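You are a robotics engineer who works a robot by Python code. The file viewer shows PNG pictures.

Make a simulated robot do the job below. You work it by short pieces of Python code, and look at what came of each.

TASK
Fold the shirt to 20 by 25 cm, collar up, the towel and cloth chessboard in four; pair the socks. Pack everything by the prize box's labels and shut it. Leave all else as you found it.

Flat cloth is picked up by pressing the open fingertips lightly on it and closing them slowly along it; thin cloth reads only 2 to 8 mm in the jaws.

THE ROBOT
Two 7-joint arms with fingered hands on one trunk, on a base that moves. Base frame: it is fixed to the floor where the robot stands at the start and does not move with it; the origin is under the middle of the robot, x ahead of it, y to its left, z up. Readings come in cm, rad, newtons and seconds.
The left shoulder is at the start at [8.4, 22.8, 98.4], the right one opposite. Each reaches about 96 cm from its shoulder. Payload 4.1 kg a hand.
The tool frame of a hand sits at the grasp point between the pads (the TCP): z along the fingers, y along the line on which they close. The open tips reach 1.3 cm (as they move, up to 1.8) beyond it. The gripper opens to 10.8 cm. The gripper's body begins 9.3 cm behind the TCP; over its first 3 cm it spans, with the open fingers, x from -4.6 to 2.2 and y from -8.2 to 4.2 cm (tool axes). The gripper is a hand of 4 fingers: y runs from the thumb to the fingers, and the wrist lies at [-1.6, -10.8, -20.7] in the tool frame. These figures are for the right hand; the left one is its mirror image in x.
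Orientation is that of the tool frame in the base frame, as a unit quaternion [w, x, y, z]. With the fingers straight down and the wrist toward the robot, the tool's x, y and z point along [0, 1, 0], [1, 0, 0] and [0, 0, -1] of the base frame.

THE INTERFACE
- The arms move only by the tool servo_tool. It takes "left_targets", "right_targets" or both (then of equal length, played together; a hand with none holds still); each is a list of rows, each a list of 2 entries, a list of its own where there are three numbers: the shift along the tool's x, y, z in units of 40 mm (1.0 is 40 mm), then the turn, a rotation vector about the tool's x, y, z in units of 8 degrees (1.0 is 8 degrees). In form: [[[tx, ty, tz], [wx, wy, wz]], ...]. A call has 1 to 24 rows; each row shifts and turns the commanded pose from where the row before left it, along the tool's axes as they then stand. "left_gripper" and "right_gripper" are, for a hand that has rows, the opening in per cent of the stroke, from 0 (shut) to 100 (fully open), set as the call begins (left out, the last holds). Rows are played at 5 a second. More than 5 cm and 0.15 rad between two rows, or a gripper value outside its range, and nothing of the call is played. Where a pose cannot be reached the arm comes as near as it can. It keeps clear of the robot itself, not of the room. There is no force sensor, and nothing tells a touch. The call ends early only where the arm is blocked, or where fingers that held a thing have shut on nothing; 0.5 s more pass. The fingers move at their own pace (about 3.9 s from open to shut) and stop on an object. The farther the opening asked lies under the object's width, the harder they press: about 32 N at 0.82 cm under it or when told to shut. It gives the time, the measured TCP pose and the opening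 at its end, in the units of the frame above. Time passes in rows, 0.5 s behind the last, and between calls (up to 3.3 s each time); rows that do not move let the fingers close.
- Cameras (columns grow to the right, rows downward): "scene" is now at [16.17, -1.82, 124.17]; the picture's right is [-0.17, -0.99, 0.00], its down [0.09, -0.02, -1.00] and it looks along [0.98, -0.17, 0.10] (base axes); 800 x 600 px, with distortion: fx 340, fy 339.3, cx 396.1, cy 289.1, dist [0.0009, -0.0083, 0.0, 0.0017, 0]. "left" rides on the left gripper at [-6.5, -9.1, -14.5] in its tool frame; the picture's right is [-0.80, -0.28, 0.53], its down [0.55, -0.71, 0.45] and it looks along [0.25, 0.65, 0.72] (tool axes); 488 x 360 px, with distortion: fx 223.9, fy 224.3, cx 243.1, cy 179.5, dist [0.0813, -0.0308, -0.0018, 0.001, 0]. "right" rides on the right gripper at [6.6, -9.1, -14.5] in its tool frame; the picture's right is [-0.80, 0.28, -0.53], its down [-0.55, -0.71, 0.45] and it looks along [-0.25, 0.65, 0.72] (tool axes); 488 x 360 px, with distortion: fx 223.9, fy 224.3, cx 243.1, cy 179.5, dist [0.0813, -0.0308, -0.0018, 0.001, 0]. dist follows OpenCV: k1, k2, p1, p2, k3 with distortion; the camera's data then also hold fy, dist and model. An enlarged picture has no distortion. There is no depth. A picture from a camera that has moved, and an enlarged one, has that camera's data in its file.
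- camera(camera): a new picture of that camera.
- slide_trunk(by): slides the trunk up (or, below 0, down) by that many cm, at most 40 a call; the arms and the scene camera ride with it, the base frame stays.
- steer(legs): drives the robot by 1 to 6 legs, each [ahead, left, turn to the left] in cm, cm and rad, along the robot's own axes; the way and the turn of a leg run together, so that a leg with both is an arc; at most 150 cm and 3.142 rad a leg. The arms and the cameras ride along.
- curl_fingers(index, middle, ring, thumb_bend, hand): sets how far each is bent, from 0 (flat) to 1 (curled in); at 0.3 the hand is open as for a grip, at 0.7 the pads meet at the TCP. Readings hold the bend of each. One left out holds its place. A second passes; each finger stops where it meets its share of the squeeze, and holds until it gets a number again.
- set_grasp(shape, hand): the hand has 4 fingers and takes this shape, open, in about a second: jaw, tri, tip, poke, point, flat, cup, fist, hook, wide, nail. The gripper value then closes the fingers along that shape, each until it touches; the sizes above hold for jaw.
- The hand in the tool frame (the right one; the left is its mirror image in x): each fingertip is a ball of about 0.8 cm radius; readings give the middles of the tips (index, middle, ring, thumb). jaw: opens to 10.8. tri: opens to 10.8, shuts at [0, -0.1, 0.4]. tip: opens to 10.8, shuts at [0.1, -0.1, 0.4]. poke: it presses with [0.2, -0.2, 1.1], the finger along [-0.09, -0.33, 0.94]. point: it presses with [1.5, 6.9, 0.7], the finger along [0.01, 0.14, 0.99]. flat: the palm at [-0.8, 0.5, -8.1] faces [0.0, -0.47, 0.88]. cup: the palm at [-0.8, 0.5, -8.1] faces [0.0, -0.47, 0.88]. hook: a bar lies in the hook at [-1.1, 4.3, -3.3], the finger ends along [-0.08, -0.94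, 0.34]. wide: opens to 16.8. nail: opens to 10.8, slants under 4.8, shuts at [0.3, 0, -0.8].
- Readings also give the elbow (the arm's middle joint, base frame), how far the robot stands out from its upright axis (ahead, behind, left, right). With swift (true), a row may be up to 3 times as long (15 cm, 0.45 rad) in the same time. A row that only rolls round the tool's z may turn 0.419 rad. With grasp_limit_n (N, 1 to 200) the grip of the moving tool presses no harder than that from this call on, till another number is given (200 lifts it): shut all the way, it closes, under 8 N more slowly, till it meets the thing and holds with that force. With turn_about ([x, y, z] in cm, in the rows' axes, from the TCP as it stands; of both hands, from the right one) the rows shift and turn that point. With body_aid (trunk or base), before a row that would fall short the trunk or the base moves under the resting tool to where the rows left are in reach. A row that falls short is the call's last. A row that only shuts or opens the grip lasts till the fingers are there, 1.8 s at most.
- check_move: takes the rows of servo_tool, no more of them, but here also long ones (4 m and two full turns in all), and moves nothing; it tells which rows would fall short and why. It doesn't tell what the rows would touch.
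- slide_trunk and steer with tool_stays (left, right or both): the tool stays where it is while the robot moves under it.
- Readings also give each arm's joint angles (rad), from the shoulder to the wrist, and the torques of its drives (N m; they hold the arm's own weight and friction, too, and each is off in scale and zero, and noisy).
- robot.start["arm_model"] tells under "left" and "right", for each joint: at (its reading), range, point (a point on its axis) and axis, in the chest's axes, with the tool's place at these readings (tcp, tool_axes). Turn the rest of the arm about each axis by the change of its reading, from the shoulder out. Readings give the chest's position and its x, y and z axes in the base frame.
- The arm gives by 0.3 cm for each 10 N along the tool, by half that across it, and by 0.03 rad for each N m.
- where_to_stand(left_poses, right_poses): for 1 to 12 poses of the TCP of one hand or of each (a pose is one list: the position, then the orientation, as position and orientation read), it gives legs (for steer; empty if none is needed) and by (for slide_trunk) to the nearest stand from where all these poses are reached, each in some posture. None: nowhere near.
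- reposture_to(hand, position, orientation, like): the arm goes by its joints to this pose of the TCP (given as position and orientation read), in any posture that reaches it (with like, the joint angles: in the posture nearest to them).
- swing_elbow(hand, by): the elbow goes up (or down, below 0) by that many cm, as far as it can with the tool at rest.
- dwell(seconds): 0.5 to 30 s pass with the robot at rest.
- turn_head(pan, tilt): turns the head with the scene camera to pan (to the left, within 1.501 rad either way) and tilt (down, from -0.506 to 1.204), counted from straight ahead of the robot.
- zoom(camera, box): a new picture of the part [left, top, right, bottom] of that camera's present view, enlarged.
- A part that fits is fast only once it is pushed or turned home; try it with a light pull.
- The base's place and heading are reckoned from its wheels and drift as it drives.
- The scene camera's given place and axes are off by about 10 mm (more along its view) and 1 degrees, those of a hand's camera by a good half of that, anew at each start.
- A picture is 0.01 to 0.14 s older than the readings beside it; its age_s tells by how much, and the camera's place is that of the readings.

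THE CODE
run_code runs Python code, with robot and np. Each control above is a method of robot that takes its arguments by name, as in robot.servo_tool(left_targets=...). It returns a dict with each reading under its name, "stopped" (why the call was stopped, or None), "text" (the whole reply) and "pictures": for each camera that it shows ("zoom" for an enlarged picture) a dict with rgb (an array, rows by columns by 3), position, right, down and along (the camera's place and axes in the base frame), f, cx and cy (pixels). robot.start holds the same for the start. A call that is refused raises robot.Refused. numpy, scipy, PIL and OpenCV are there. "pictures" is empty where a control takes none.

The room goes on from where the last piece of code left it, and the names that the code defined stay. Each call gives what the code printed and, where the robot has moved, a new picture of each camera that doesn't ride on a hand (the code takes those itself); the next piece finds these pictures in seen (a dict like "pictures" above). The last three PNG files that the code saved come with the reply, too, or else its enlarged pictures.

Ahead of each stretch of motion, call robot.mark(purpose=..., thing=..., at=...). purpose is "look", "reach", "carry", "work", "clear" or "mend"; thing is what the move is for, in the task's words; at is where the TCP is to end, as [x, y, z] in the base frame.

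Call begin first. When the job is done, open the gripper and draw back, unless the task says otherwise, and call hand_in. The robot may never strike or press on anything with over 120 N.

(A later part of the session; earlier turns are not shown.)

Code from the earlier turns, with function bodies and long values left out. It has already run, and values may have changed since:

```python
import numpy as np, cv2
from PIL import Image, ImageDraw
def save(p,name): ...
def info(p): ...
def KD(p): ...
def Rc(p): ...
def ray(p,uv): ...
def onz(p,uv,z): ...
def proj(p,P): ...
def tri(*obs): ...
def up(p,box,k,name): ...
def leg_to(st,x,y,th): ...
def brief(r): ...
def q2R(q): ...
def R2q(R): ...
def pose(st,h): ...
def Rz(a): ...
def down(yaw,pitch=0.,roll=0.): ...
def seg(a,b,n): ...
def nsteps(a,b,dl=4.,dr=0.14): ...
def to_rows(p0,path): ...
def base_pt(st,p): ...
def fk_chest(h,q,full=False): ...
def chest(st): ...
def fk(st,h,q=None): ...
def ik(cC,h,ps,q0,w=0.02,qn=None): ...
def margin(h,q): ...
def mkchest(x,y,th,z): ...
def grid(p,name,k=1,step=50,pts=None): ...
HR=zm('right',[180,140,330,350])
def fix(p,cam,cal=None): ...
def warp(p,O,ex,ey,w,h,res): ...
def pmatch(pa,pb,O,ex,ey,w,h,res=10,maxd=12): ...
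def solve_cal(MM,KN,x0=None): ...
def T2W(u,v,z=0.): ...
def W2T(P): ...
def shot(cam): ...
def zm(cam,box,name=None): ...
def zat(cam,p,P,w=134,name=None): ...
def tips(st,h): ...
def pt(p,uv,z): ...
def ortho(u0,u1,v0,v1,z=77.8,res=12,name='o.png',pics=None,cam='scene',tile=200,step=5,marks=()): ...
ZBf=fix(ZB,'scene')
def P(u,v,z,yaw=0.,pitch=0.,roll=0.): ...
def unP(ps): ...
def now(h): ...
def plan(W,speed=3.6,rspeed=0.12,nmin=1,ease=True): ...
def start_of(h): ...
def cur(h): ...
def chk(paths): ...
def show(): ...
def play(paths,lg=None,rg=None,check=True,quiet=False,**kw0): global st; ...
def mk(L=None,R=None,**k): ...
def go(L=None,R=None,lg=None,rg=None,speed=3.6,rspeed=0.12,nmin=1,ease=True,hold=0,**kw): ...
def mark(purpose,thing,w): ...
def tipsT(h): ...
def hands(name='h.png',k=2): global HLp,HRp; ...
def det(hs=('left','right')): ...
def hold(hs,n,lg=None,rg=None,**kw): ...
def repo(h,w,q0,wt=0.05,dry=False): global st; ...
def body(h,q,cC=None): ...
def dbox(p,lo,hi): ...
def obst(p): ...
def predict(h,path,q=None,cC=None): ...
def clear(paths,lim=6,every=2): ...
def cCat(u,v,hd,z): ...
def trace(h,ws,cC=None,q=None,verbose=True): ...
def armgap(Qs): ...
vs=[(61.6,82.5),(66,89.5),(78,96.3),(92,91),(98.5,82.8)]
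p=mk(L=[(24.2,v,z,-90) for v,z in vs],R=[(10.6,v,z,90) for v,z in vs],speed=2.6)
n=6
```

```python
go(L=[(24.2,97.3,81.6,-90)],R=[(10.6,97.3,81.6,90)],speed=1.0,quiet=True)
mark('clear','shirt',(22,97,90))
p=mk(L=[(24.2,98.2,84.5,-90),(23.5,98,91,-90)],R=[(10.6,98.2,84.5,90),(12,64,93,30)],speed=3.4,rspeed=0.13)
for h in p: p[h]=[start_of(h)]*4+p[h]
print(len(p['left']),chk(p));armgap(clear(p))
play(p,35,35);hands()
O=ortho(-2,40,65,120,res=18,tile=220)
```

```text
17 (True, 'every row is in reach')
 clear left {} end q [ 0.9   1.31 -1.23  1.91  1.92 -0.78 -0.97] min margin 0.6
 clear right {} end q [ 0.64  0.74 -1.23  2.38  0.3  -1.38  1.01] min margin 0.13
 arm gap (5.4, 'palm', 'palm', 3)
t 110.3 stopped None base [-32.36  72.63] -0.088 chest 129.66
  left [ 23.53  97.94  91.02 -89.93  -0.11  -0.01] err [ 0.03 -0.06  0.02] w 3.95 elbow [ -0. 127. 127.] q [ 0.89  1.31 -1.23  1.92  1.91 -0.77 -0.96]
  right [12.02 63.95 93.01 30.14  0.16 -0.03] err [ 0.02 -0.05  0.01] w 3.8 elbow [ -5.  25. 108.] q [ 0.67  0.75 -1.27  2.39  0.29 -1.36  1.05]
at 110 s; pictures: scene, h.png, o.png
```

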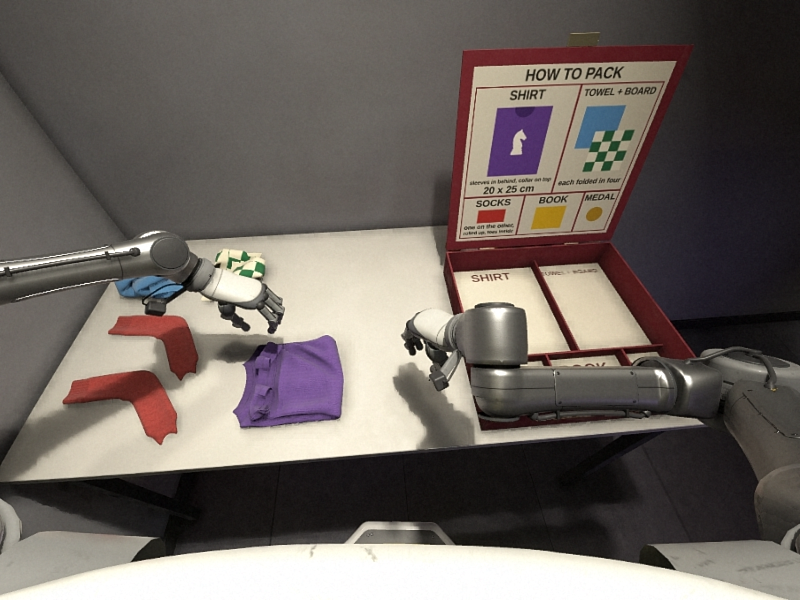

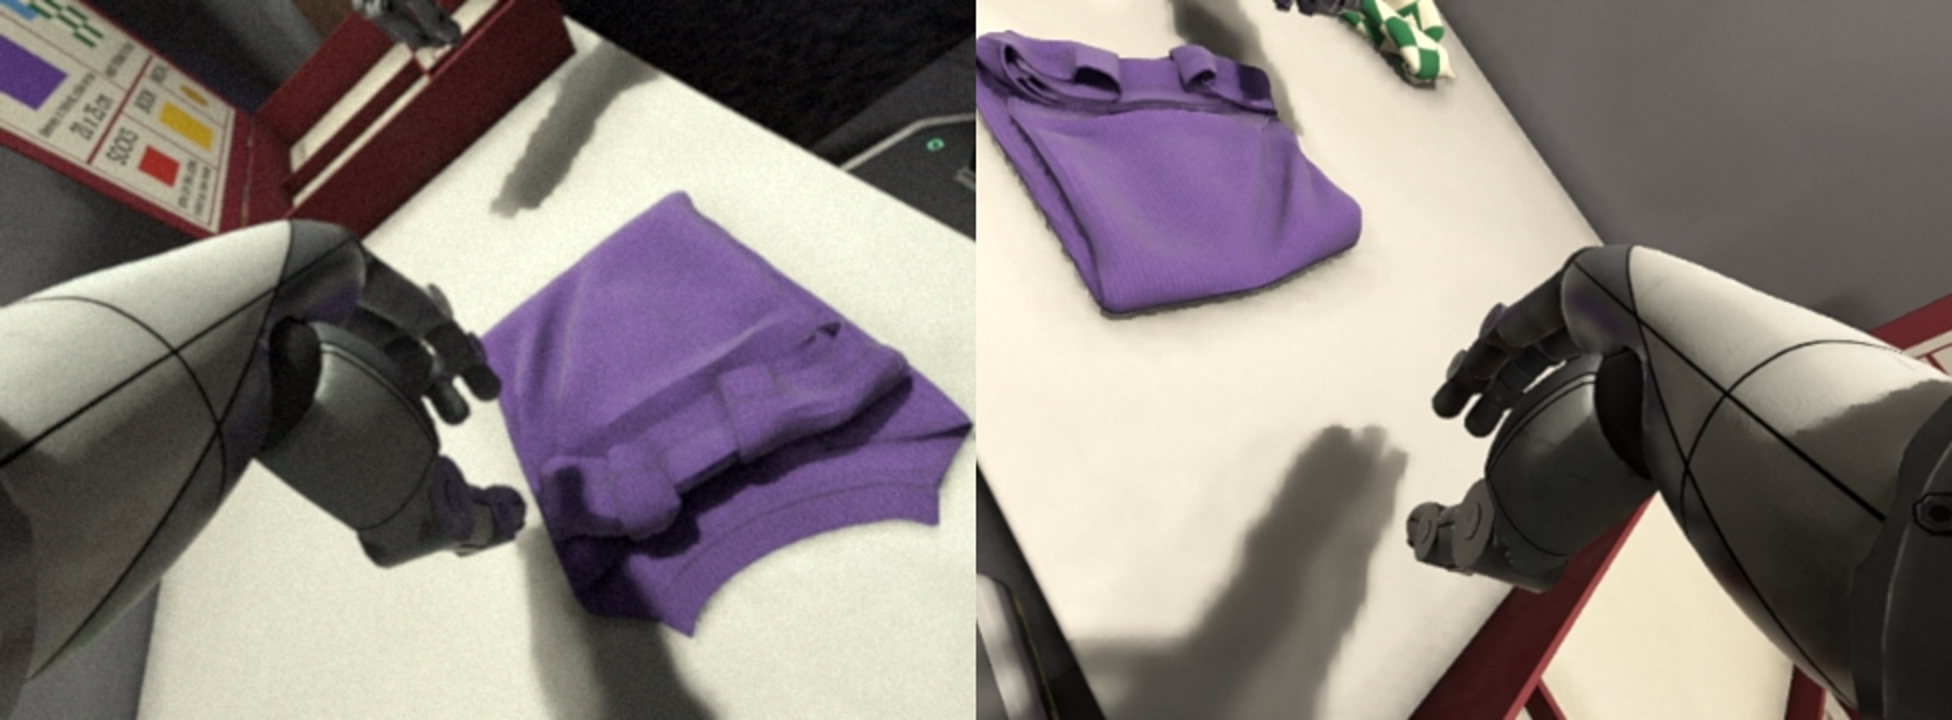

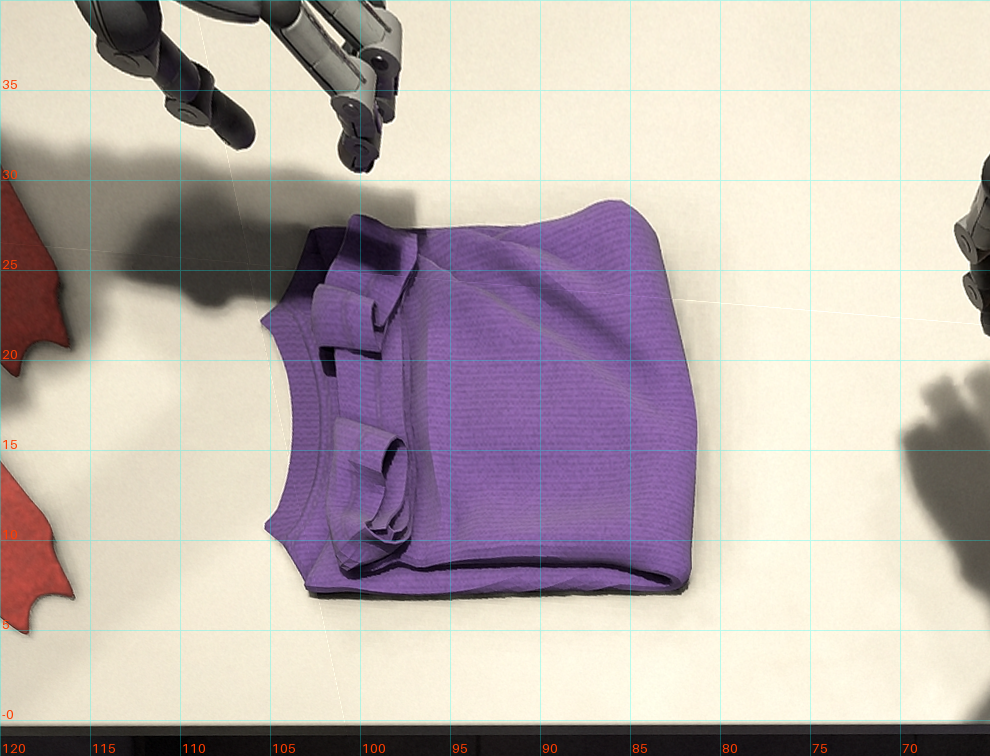

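```python
S=shot('scene')
Za=zat('scene',S,T2W(17,94,80),134,'z1.png')
Zl=zm('left',[250,80,490,330],'z2.png')
Zr=zm('right',[0,0,200,165],'z3.png')
for p_,n_ in((Zl,'z2.png'),(Zr,'z3.png')):
    Image.fromarray(p_['rgb']).resize((976,720),Image.BICUBIC).save(n_)
```

```text
Traceback (most recent call last):
  File "code49", line 4, in <module>
    Zl=zm('left',[250,80,490,330],'z2.png')
Refused: 490 is not a number from 0 to 488
at 110 s; pictures: z1.png
```

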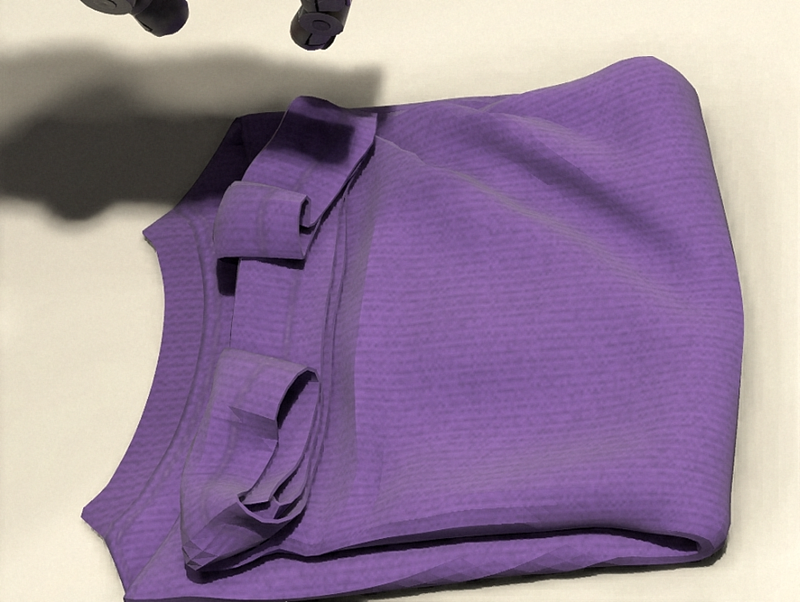

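```python
Zl=zm('left',[240,80,488,330],'z2.png')
Zr=zm('right',[0,0,200,165],'z3.png')
for p_,n_ in((Zl,'z2.png'),(Zr,'z3.png')):
    Image.fromarray(p_['rgb']).resize((976,720),Image.BICUBIC).save(n_)
```

```text
at 110 s; pictures: z2.png, z3.png
```

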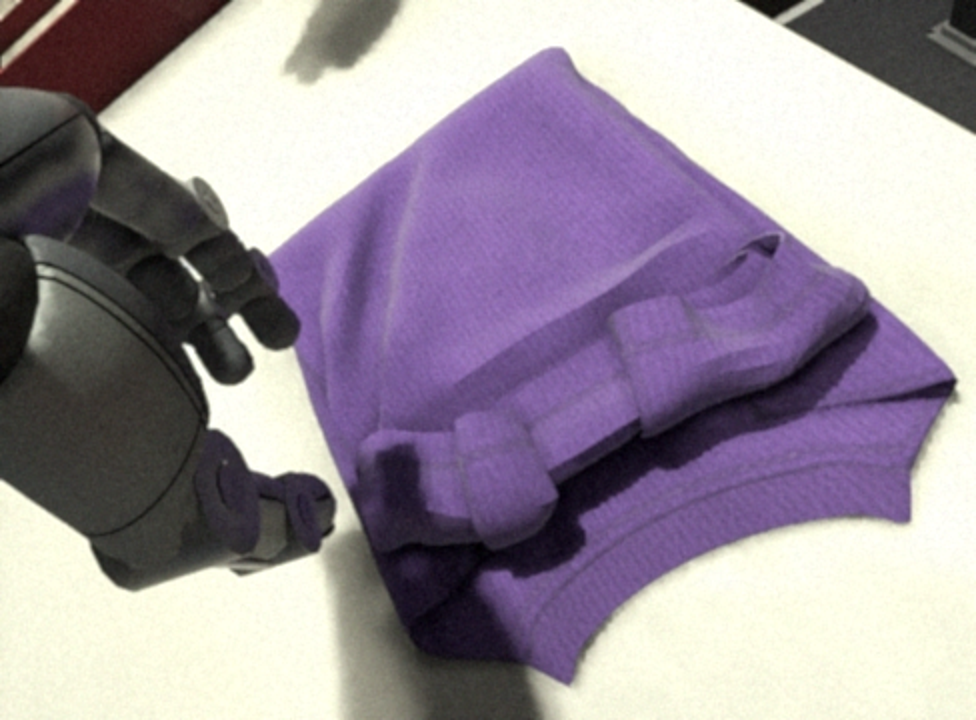

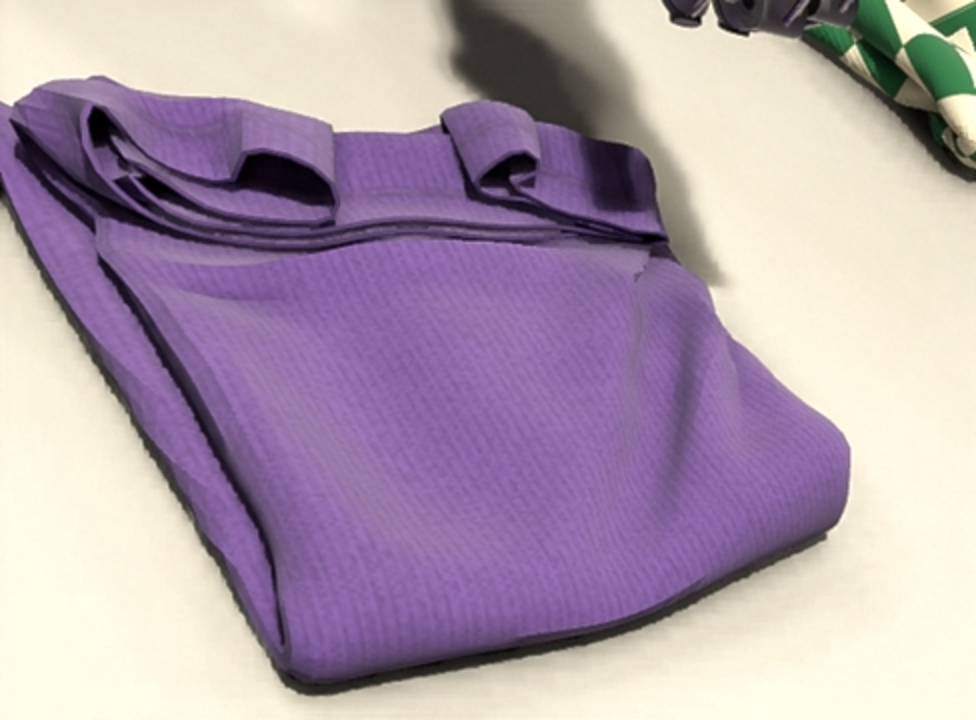

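```python
def T(*o):
    X,r_=tri(*o);return W2T(X),r_
h2_=lambda a,b:((a+.5)/2-.5,(b+.5)/2-.5)
print('near lump top',T((Za,(276,421)),(Zr,h2_(242,150))))
print('near flap edge',T((Za,(318,378)),(Zr,h2_(335,215)),(Zl,h2_(612,320))))
print('far hem corner',T((Za,(376,116)),(Zr,h2_(666,236)),(Zl,h2_(362,442))))
print('far lump',T((Za,(305,197)),(Zr,h2_(535,155))))
print('apex far lump',T((Za,(218,257)),(Zl,h2_(556,495)),(Zr,h2_(441,118))))
print('collar pt',T((Za,(143,232)),(Zl,h2_(570,685))),T((Za,(82,516)),(Zl,h2_(909,520))))
print('near fold corner',T((Za,(712,545)),(Zr,h2_(290,665)),(Zl,h2_(556,52))))
print('far fold corner',T((Za,(665,62)),(Zr,h2_(845,440))))
```

```text
near lump top (array([11.89, 97.25, 81.95]), array([0.07, 0.07]))
near flap edge (array([13.87, 96.12, 81.01]), array([0.23, 0.11, 0.17]))
far hem corner (array([24.49, 95.34, 81.55]), array([0.24, 0.16, 0.12]))
far lump (array([20.45, 97.42, 82.6 ]), array([0.02, 0.02]))
apex far lump (array([ 18.93, 100.61,  81.3 ]), array([0.21, 0.18, 0.09]))
collar pt (array([ 22.13, 105.26,  78.15]), array([0.19, 0.19])) (array([ 10.65, 105.05,  77.98]), array([0.17, 0.17]))
near fold corner (array([ 7.25, 81.78, 79.48]), array([0.25, 0.11, 0.31]))
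far fold corner (array([25.08, 83.94, 83.02]), array([0.02, 0.02]))
at 110 s; pictures: none, as the robot has not moved
```

```python
mark('reach','shirt',(16.5,89,80))
go(L=[(18,90,85.5,-90,-2),(16.5,89,82.5,-90,-3)],lg=90,speed=1.8,quiet=True)
go(L=[(16.5,89,79.8,-90,-3)],speed=1.0);det(('left',));hands()
```

```text
t 113.8 stopped None base [-32.36  72.63] -0.088 chest 129.76
  left [ 16.55  88.88  79.97 -89.93  -2.76   0.03] err [ 0.05 -0.12  0.17] w 9.58 elbow [  1. 124. 118.] q [ 0.77  1.1  -1.42  2.02  1.28 -0.58 -0.48]
  right [11.99 63.91 93.05 30.14  0.16 -0.03] err [-0.01 -0.09  0.05] w 3.8 elbow [ -5.  25. 108.] q [ 0.67  0.75 -1.27  2.39  0.29 -1.36  1.05]
   left tips [[-1.04, 5.54, 0.37], [0.97, 5.59, 0.36], [2.82, 5.66, 0.12], [0.67, -5.56, 0.3]] bend [0.34, 0.34, 0.34, 0.34] tq [14.65, 9.49, 3.73, 4.48, -0.48, 0.55, -0.11] tipz [79.33 79.34 79.58 79.94]
at 114 s; pictures: scene, h.png
```

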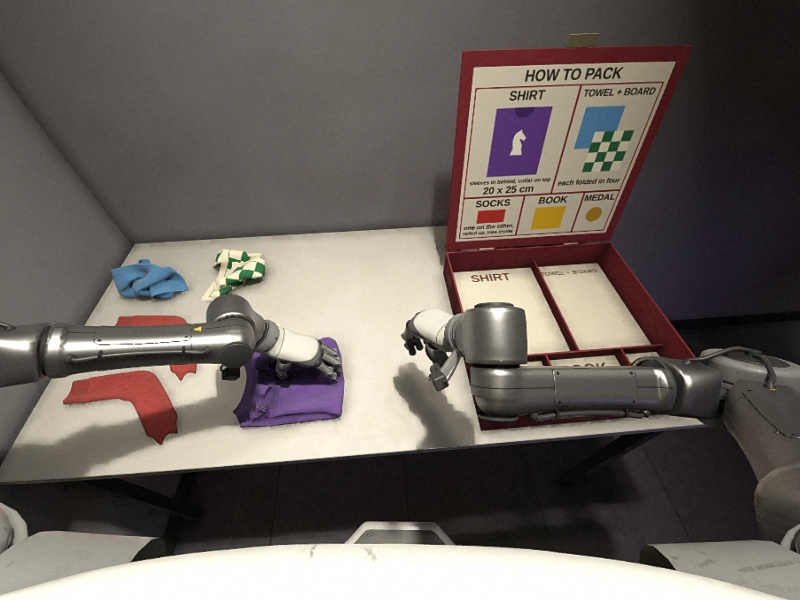

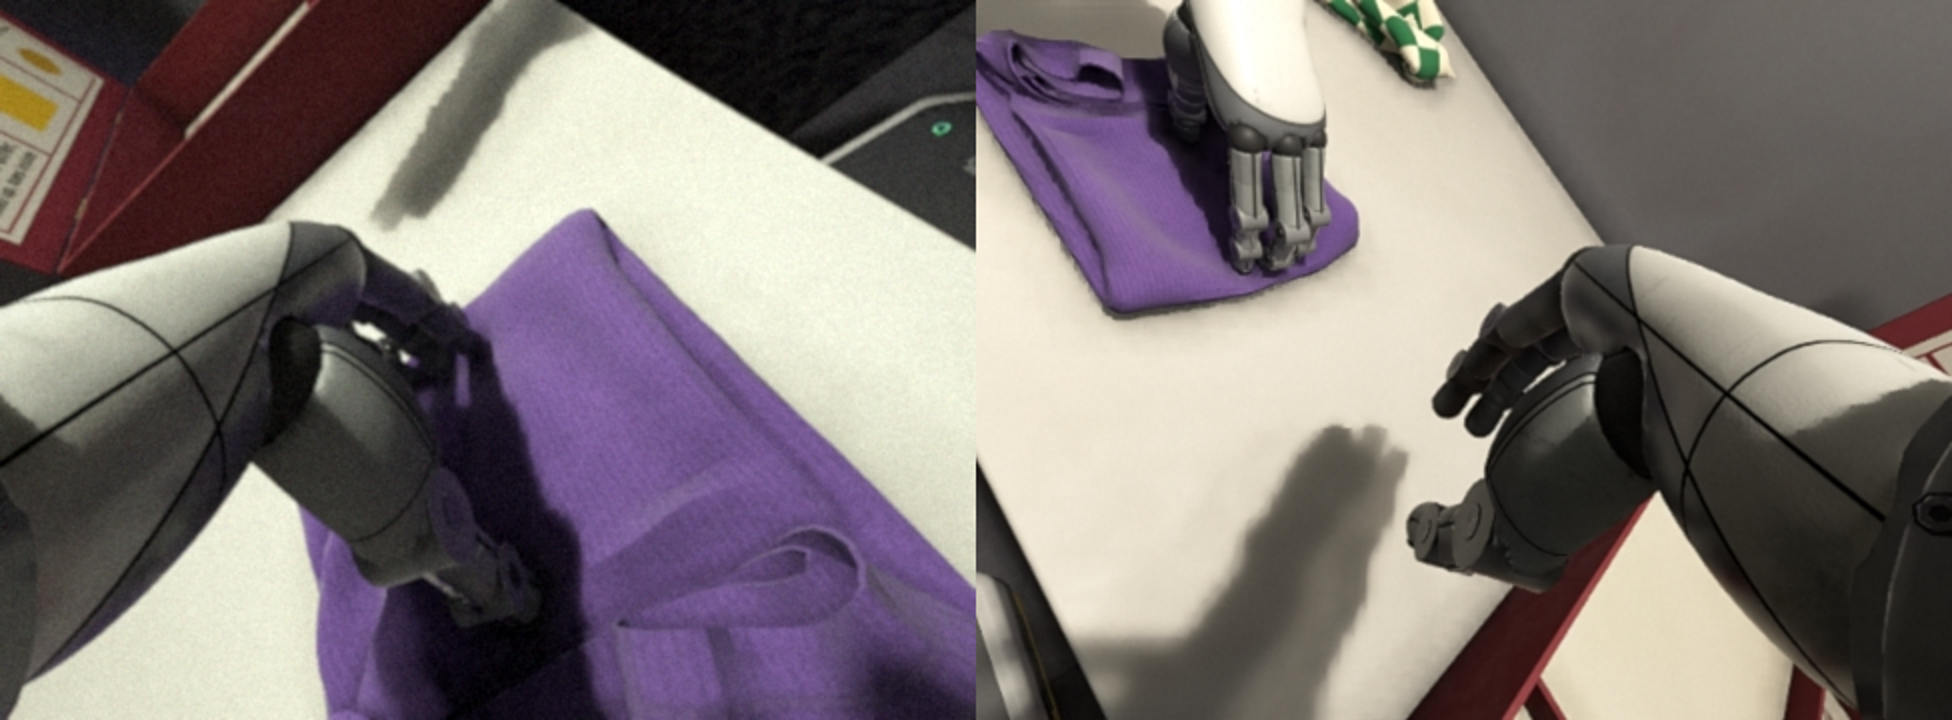

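```python
def arc(a): 
    r=11.;t=np.radians(a);return (16.5+r*(1-np.cos(t)),89-r*np.sin(t),79.65,-90+a,-3)
mark('work','shirt',arc(90))
go(L=[(16.5,88.8,79.65,-89,-3),arc(10),arc(20),arc(30)],speed=1.5,rspeed=0.07,ease=False);hands()
O=ortho(-2,45,60,115,res=16,tile=220)
```

```text
t 116.6 stopped None base [-32.36  72.63] -0.088 chest 129.73
  left [ 18.02  83.35  79.92 -60.11  -2.92  -0.02] err [ 0.05 -0.15  0.27] w 9.01 elbow [ -3. 121. 109.] q [ 0.51  0.92 -1.18  2.04  0.61 -0.79  0.35]
  right [11.99 63.89 93.05 30.14  0.16 -0.03] err [-0.01 -0.11  0.05] w 3.8 elbow [ -5.  25. 108.] q [ 0.67  0.75 -1.27  2.39  0.29 -1.36  1.05]
at 117 s; pictures: scene, h.png, o.png
```

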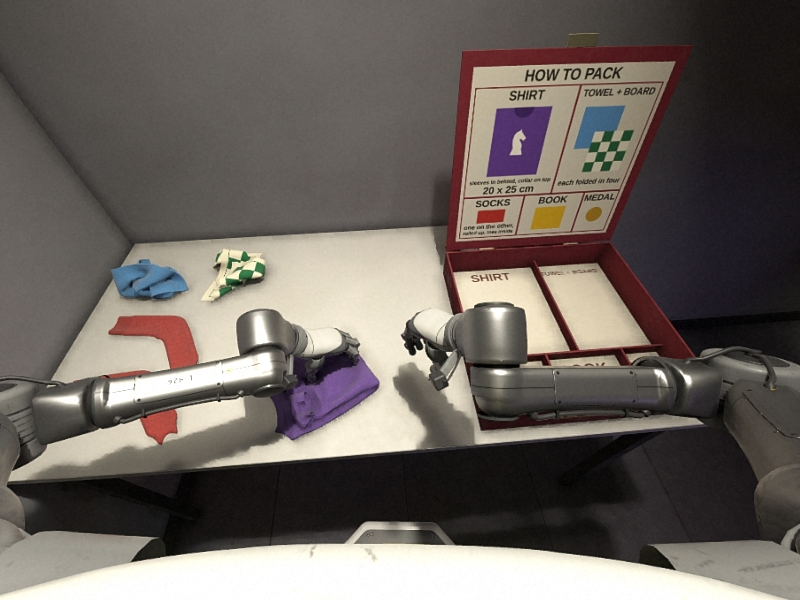

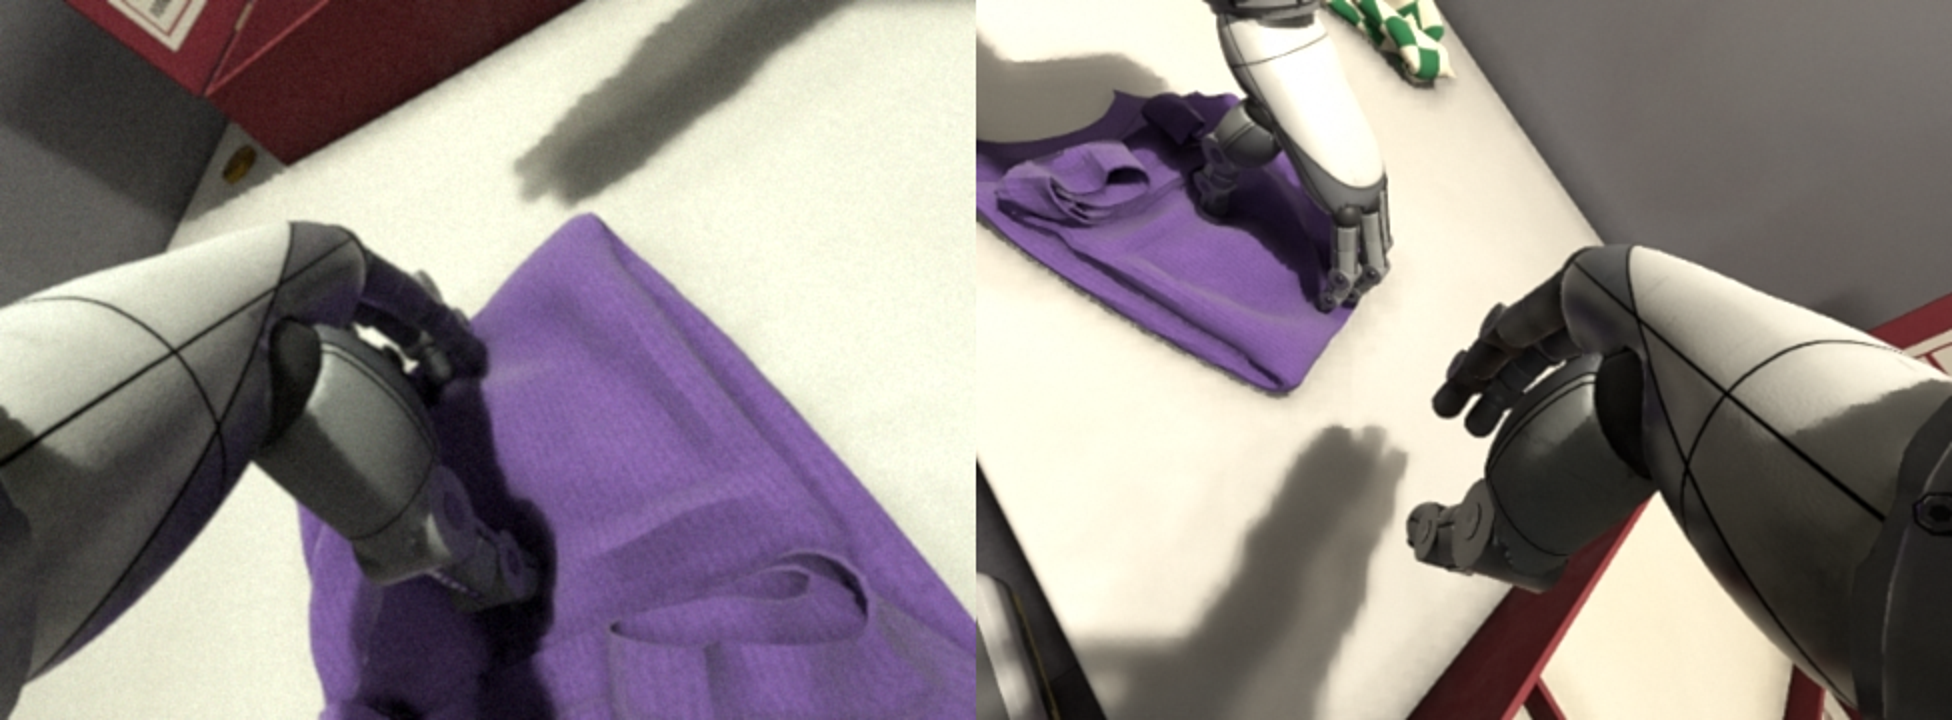

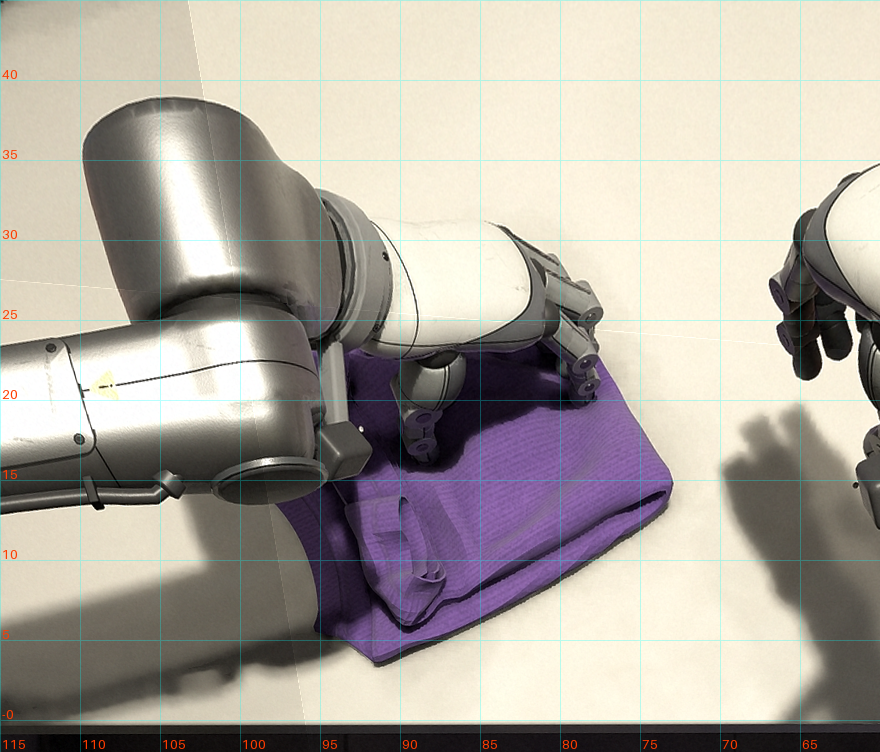

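```python
Ls=[arc(a) for a in(45,60,75,90)]
Rs=[(12+18*s,64-8*s,93,30-10*s) for s in(.25,.5,.75,1)]
p=mk(L=Ls,R=Rs,speed=2.0,rspeed=0.085,ease=True)
print(len(p['left']),chk(p));armgap(clear(p))
play(p)
mark('reach','shirt',(33,85,86))
go(L=[(27.5,78,84,0,-2),(31,88,89,-12,0,0)],lg=45,speed=3.0);hands()
O=ortho(0,45,55,105,res=18,tile=220)
```

```text
14 (True, 'every row is in reach')
 clear left {} end q [ 0.45  0.43 -0.93  1.72  0.07 -1.37  1.17] min margin 0.5
 clear right {} end q [ 0.83  0.79 -1.12  1.93  0.58 -1.1   0.92] min margin 0.18
 arm gap (12.8, 'cam', 'cam', 6)
t 120.7 stopped None base [-32.36  72.63] -0.088 chest 129.68
  left [27.46 77.7  79.9  -0.22 -2.67 -0.12] err [-0.04 -0.3   0.25] w 8.93 elbow [ -3. 106.  98.] q [ 0.44  0.42 -0.92  1.74  0.06 -1.38  1.16]
  right [30.01 55.95 92.96 20.15 -0.    0.  ] err [ 0.01 -0.05 -0.04] w 3.8 elbow [ -1.  24. 113.] q [ 0.82  0.79 -1.11  1.94  0.57 -1.11  0.92]
t 122.0 stopped stopped in row 5 (left hand): the held thing left the tool; the commanded pose is now the measured one base [-32.36  72.63] -0.088 chest 129.65
  left [28.99 82.08 88.06 -5.02 -0.48 -0.06] err [-2.01 -5.92 -0.94] w 4.45 elbow [ -2. 111. 101.] q [ 0.47  0.56 -0.83  1.96  0.19 -1.45  1.04]
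  right [30.04 56.06 92.98 20.15 -0.02 -0.16] err [ 0.04  0.06 -0.02] w 3.8 elbow [ -1.  24. 113.] q [ 0.82  0.79 -1.11  1.95  0.57 -1.11  0.92]
time_s: 122.0
left_position: [92.21, 63.05, 88.06]
left_orientation: [-0.003, 0.784, 0.621, -0.003]
left_width: 4.45
left_shape: jaw
left_bend: [0.53, 0.52, 0.51, 0.55]
left_fingertips: [[-0.89, 3.0, 0.38], [0.97, 3.24, 0.39], [2.73, 3.42, -0.02], [0.28, -3.11, 0.3]]
left_joint angles: [0.475, 0.565, -0.829, 1.957, 0.192, -1.454, 1.044]
left_joint torques: [16.86, 4.46, 3.96, 7.79, -1.47, 0.61, -0.13]
left_elbow: [65.8, 95.9, 101.2]
right_position: [89.53, 37.14, 92.98]
right_orientation: [0.001, 0.63, 0.777, -0.001]
right_width: 3.8
right_shape: jaw
right_bend: [0.56, 0.56, 0.56, 0.56]
right_
Traceback (most recent call last):
  File "code54", line 8, in <module>
    go(L=[(27.5,78,84,0,-2),(31,88,89,-12,0,0)],lg=45,speed=3.0);hands()
    ~~^^^^^^^^^^^^^^^^^^^^^^^^^^^^^^^^^^^^^^^^^^^^^^^^^^^^^^^^^^
RuntimeError: stopped or off the path
at 122 s; pictures: scene
```

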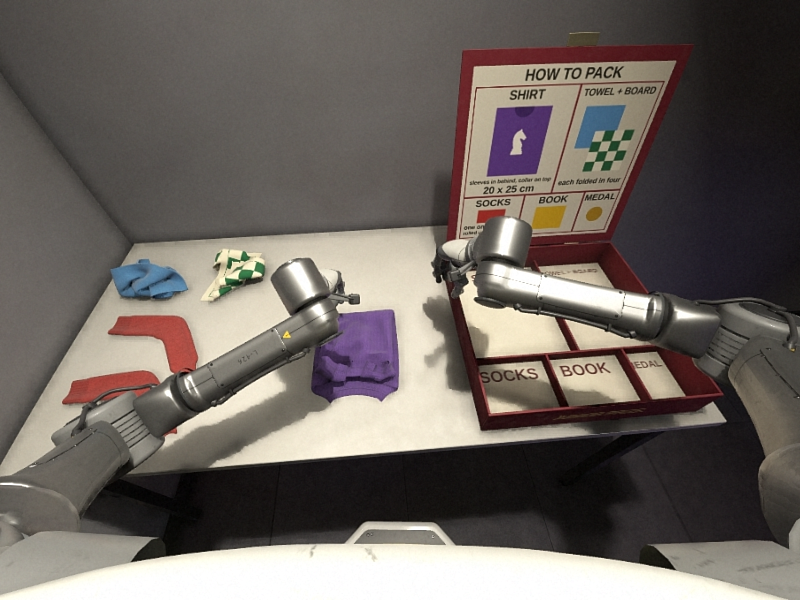

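```python
hands()
O=ortho(0,45,55,105,res=18,tile=220)
```

```text
at 122 s; pictures: h.png, o.png
```

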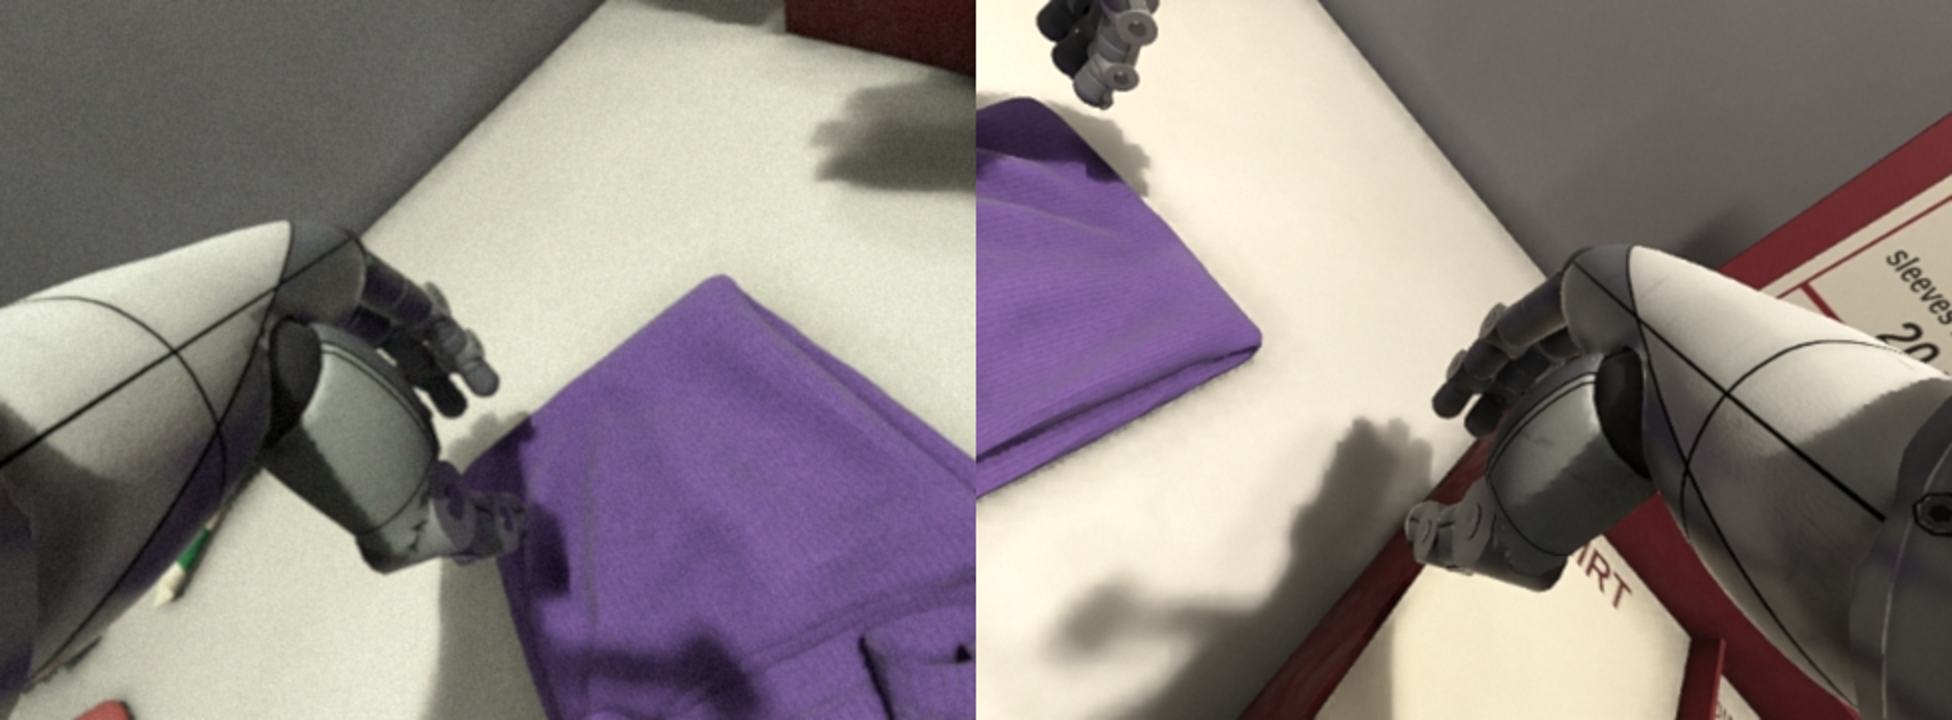

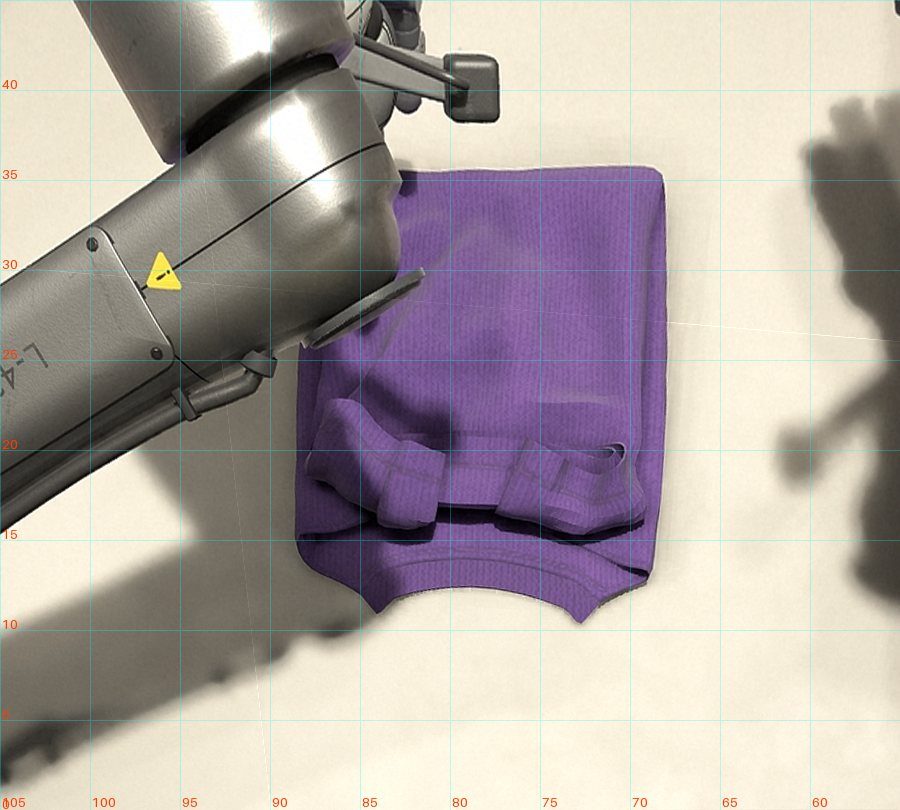

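```python
S=shot('scene');Za=zat('scene',S,T2W(30,78,80),134)
print('right corner',T((HLp,(361,139)),(HRp,(141,171))))
for uv in((361,137),(320,167),(280,197),(245,224)): print('L sil',[pt(HLp,uv,z)[:2] for z in(79,79.5,80)])
for uv in((140,165),(110,125),(80,95),(50,66),(27,49)): print('R sil',[pt(HRp,uv,z)[:2] for z in(79,79.5,80,81)])
print('divider tops',[pt(ZBf,uv,82) for uv in((96,365),(590,325),(248,102),(367,340))])
print('div',T((ZBf,(282,352)),(fix(HR,'right'),((1268-976)/2,504/2))))
Lg=(33.2,84.5,79.4,-15,-13,-7);Rg=(33.2,71.6,79.4,15,-13,7)
p=mk(L=[(33,84.5,84,-15,-13,-7),Lg],R=[(33,70,86,15,-13,7),Rg]);print(chk(p));armgap(clear(p))
for hd,vb in((-5,72.6),(0,50),(0,45)):
    cC=cCat(-32.4,vb,hd,129.7);print(vb)
    QL=trace('left',[(33.2,84.5+vb-72.6,106,-15,0,-7),(45,45.4,106,-15,0,-7),(32,45.4,92,-15,10,-7),(21.5,45.4,82,-15,18,-7)],cC)
    QR=trace('right',[(33.2,71.6+vb-72.6,106,15,0,7),(45,32.5,106,15,0,7),(32,32.5,92,15,10,7),(21.5,32.5,82,15,18,7)],cC)
    armgap({'left':QL,'right':QR})
```

```text
right corner (array([33.95, 68.43, 79.44]), array([0.04, 0.04]))
L sil [array([34.48, 68.12]), array([34.16, 68.29]), array([33.84, 68.47])]
L sil [array([34.55, 73.53]), array([34.22, 73.59]), array([33.9 , 73.65])]
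L sil [array([34.56, 79.47]), array([34.24, 79.41]), array([33.92, 79.35])]
L sil [array([34.51, 85.21]), array([34.19, 85.03]), array([33.87, 84.84])]
R sil [array([34.58, 69.38]), array([34.32, 69.2 ]), array([34.06, 69.02]), array([33.55, 68.66])]
R sil [array([35.15, 76.24]), array([34.88, 75.94]), array([34.61, 75.64]), array([34.07, 75.05])]
R sil [array([34.74, 81.56]), array([34.48, 81.17]), array([34.22, 80.78]), array([33.7, 80. ])]
R sil [array([34.24, 86.54]), array([33.99, 86.06]), array([33.74, 85.59]), array([33.23, 84.64])]
R sil [array([33.38, 89.44]), array([33.14, 88.92]), array([32.9, 88.4]), array([32.42, 87.35])]
divider tops [array([16.66, 50.76, 82.  ]), array([16.95,  6.69, 82.  ]), array([46.6 , 27.09, 82.  ]), array([17.11, 26.75, 82.  ])]
div (array([16.83, 34.35, 81.55]), array([0.07, 0.07]))
(True, 'every row is in reach')
 clear left {} end q [ 0.55  0.56 -0.78  1.57  0.61 -1.17  0.71] min margin 0.62
 clear right {} end q [ 0.91  0.28 -1.23  1.28  0.7  -1.03  0.94] min margin 0.68
 arm gap (1.4, 'cam', 'cam', 3)
72.6
left err 0.01 margin 0.30 end q [ 0.66 -0.05 -1.35  1.27 -0.35 -1.14  1.57] elbow [-1. 86. 99.] {('fore', 'box'): (2.3, 13), ('palm', 'box'): (2.4, 13), ('thenar', 'box'): (1.6, 13)}
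right err 0.00 margin 0.64 end q [ 0.05  0.96 -0.56  1.83  0.63 -0.37  0.38] elbow [-26.  18. 107.] {}
 arm gap (3.4, 'cam', 'cam', 7)
50
left err 0.00 margin 0.47 end q [ 0.32  0.3  -1.09  1.76 -0.37 -1.    1.17] elbow [-11.  82.  95.] {('fore', 'box'): (2.8, 9), ('palm', 'box'): (2.4, 9), ('thenar', 'box'): (1.6, 9)}
right err 0.00 margin 0.53 end q [ 0.1   0.73 -0.82  1.96 -0.14 -0.69  1.02] elbow [-19.   3. 100.] {}
 arm gap (3.4, 'cam', 'cam', 3)
45
left err 0.00 margin 0.47 end q [ 0.23  0.37 -0.99  1.83 -0.33 -0.94  1.07] elbow [-14.  80.  94.] {('palm', 'box'): (2.4, 9), ('thenar', 'box'): (1.6, 9)}
right err 0.00 margin 0.54 end q [ 0.18  0.67 -0.94  1.94 -0.23 -0.78  1.13] elbow [-16.  -0.  99.] {('fore', 'box'): (2.9, 9)}
 arm gap (3.4, 'cam', 'cam', 3)
at 122 s; pictures: scene, 246_zoom.png
```

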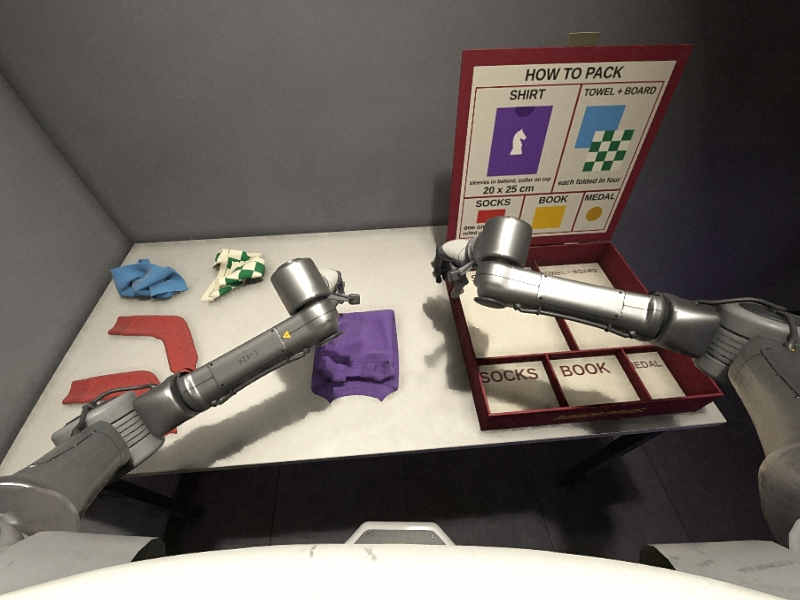

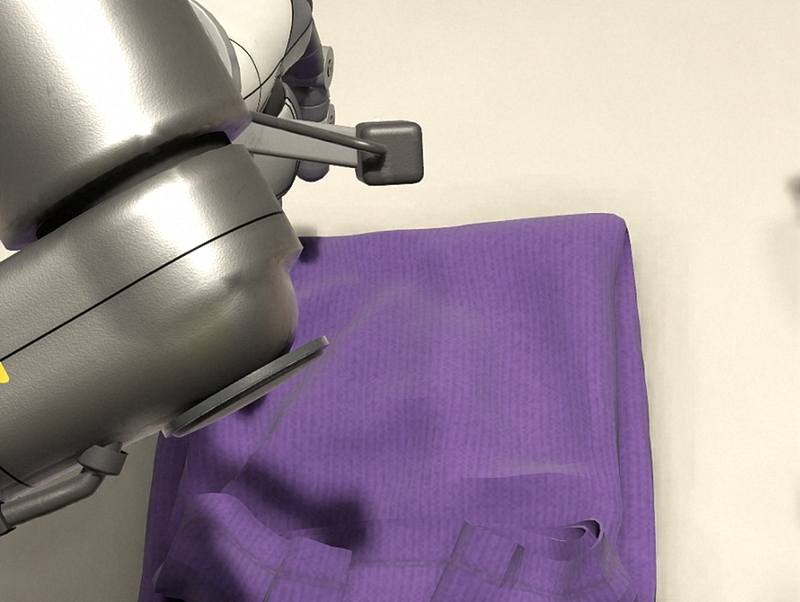

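```python
Lg=(32.8,84.7,79.45,-20,-13,-7);Rg=(33.6,71.3,79.45,20,-13,7)
p=mk(L=[(32.6,85,86.5,-17,-10,-6),(32.8,84.7,84,-20,-13,-7)],R=[(33.2,67,88,20,-10,5),(33.6,71.3,84,20,-13,7)],speed=3.0);print(chk(p));armgap(clear(p))
mark('reach','shirt',Lg)
play(p,32,32,quiet=True)
go(L=[Lg],R=[Rg],speed=1.2);det();hands()
```

```text
(True, 'every row is in reach')
 clear left {} end q [ 0.59  0.62 -0.77  1.68  0.7  -1.24  0.66] min margin 0.61
 clear right {} end q [ 0.97  0.33 -1.2   1.37  0.79 -1.08  0.85] min margin 0.69
 arm gap (3.2, 'cam', 'cam', 3)
t 125.7 stopped None base [-32.36  72.63] -0.088 chest 129.69
  left [ 32.89  84.64  79.74 -19.87 -12.67  -7.05] err [ 0.09 -0.06  0.29] w 3.57 elbow [  1. 111. 103.] q [ 0.56  0.59 -0.8   1.59  0.65 -1.15  0.63]
  right [ 33.7   71.41  79.79  20.19 -12.51   7.05] err [0.1  0.11 0.34] w 3.55 elbow [  5.  42. 108.] q [ 0.93  0.29 -1.22  1.28  0.75 -1.    0.82]
   left tips [[-0.74, 2.47, 0.39], [1.08, 2.3, 0.32], [2.74, 2.53, -0.08], [0.17, -2.55, 0.33]] bend [0.58, 0.59, 0.57, 0.56] tq [16.17, 5.21, 2.35, 5.76, -0.45, 0.15, 0.0] tipz [78.91 78.8  78.93 79.96]
   right tips [[0.76, 2.48, 0.36], [-1.03, 2.44, 0.37], [-2.88, 2.49, 0.01], [-0.21, -2.6, 0.32]] bend [0.57, 0.59, 0.57, 0.57] tq [17.96, 1.12, 5.38, 3.08, -0.61, -0.18, 0.26] tipz [79.   78.78 78.9  80.02]
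at 126 s; pictures: scene, h.png
```

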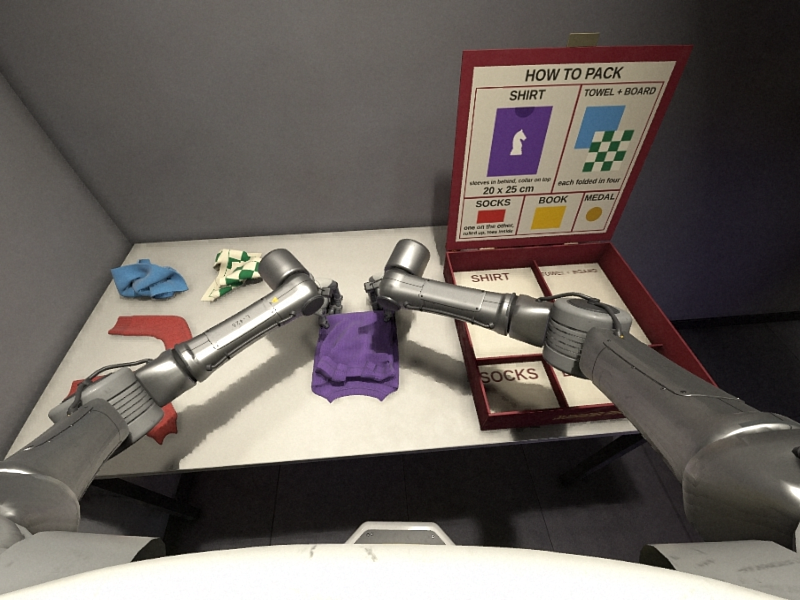

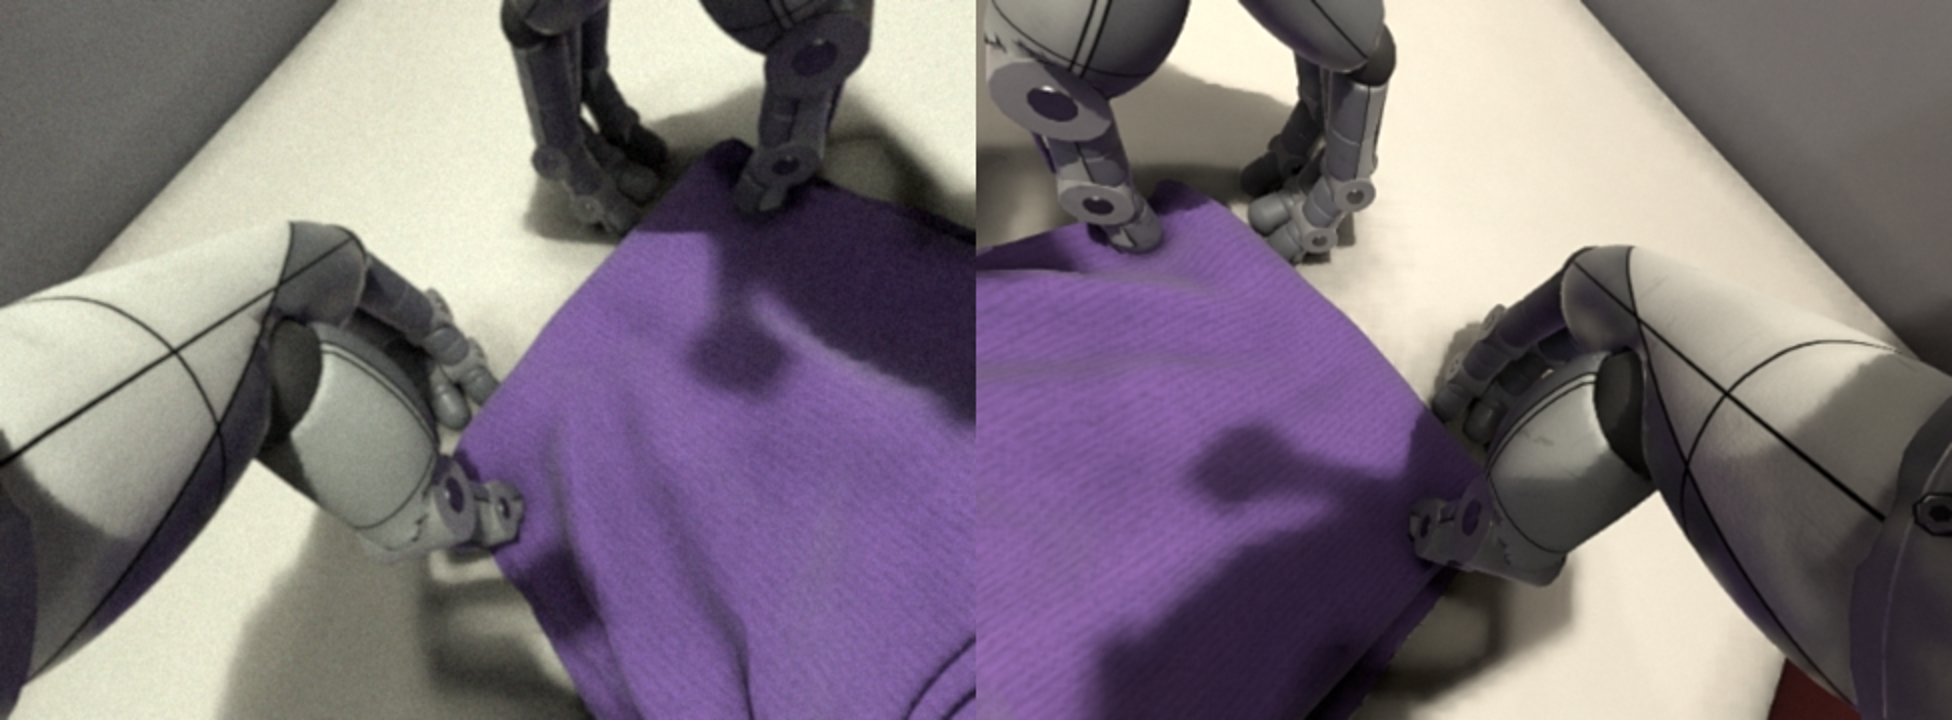

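```python
hold(('left','right'),7,0,0);det();hands()
```

```text
t 129.4 stopped None base [-32.36  72.63] -0.088 chest 129.67
  left [ 32.79  84.66  79.69 -19.9  -12.98  -7.13] err [-0.01 -0.04  0.24] w 0.0 elbow [  1. 111. 103.] q [ 0.56  0.59 -0.8   1.59  0.66 -1.16  0.64]
  right [ 33.67  71.4   79.71  20.15 -12.75   7.16] err [0.07 0.1  0.26] w 0.0 elbow [  5.  42. 108.] q [ 0.93  0.29 -1.22  1.28  0.76 -1.    0.82]
   left tips [[-0.9, 0.11, 0.39], [0.86, 0.39, 0.58], [2.72, 0.01, 0.1], [0.06, -1.5, 0.34]] bend [0.7, 0.7, 0.72, 0.66] tq [16.73, 5.66, 3.01, 5.3, -0.95, 0.43, -0.05] tipz [79.4  78.94 79.26 79.69]
   right tips [[1.0, 0.19, 0.3], [-0.97, 0.55, 0.61], [-2.79, 0.11, 0.1], [-0.05, -1.35, 0.34]] bend [0.7, 0.7, 0.71, 0.67] tq [19.14, 1.38, 5.78, 3.16, -0.71, -0.05, 0.14] tipz [79.5  78.88 79.25 79.67]
at 129 s; pictures: scene, h.png
```

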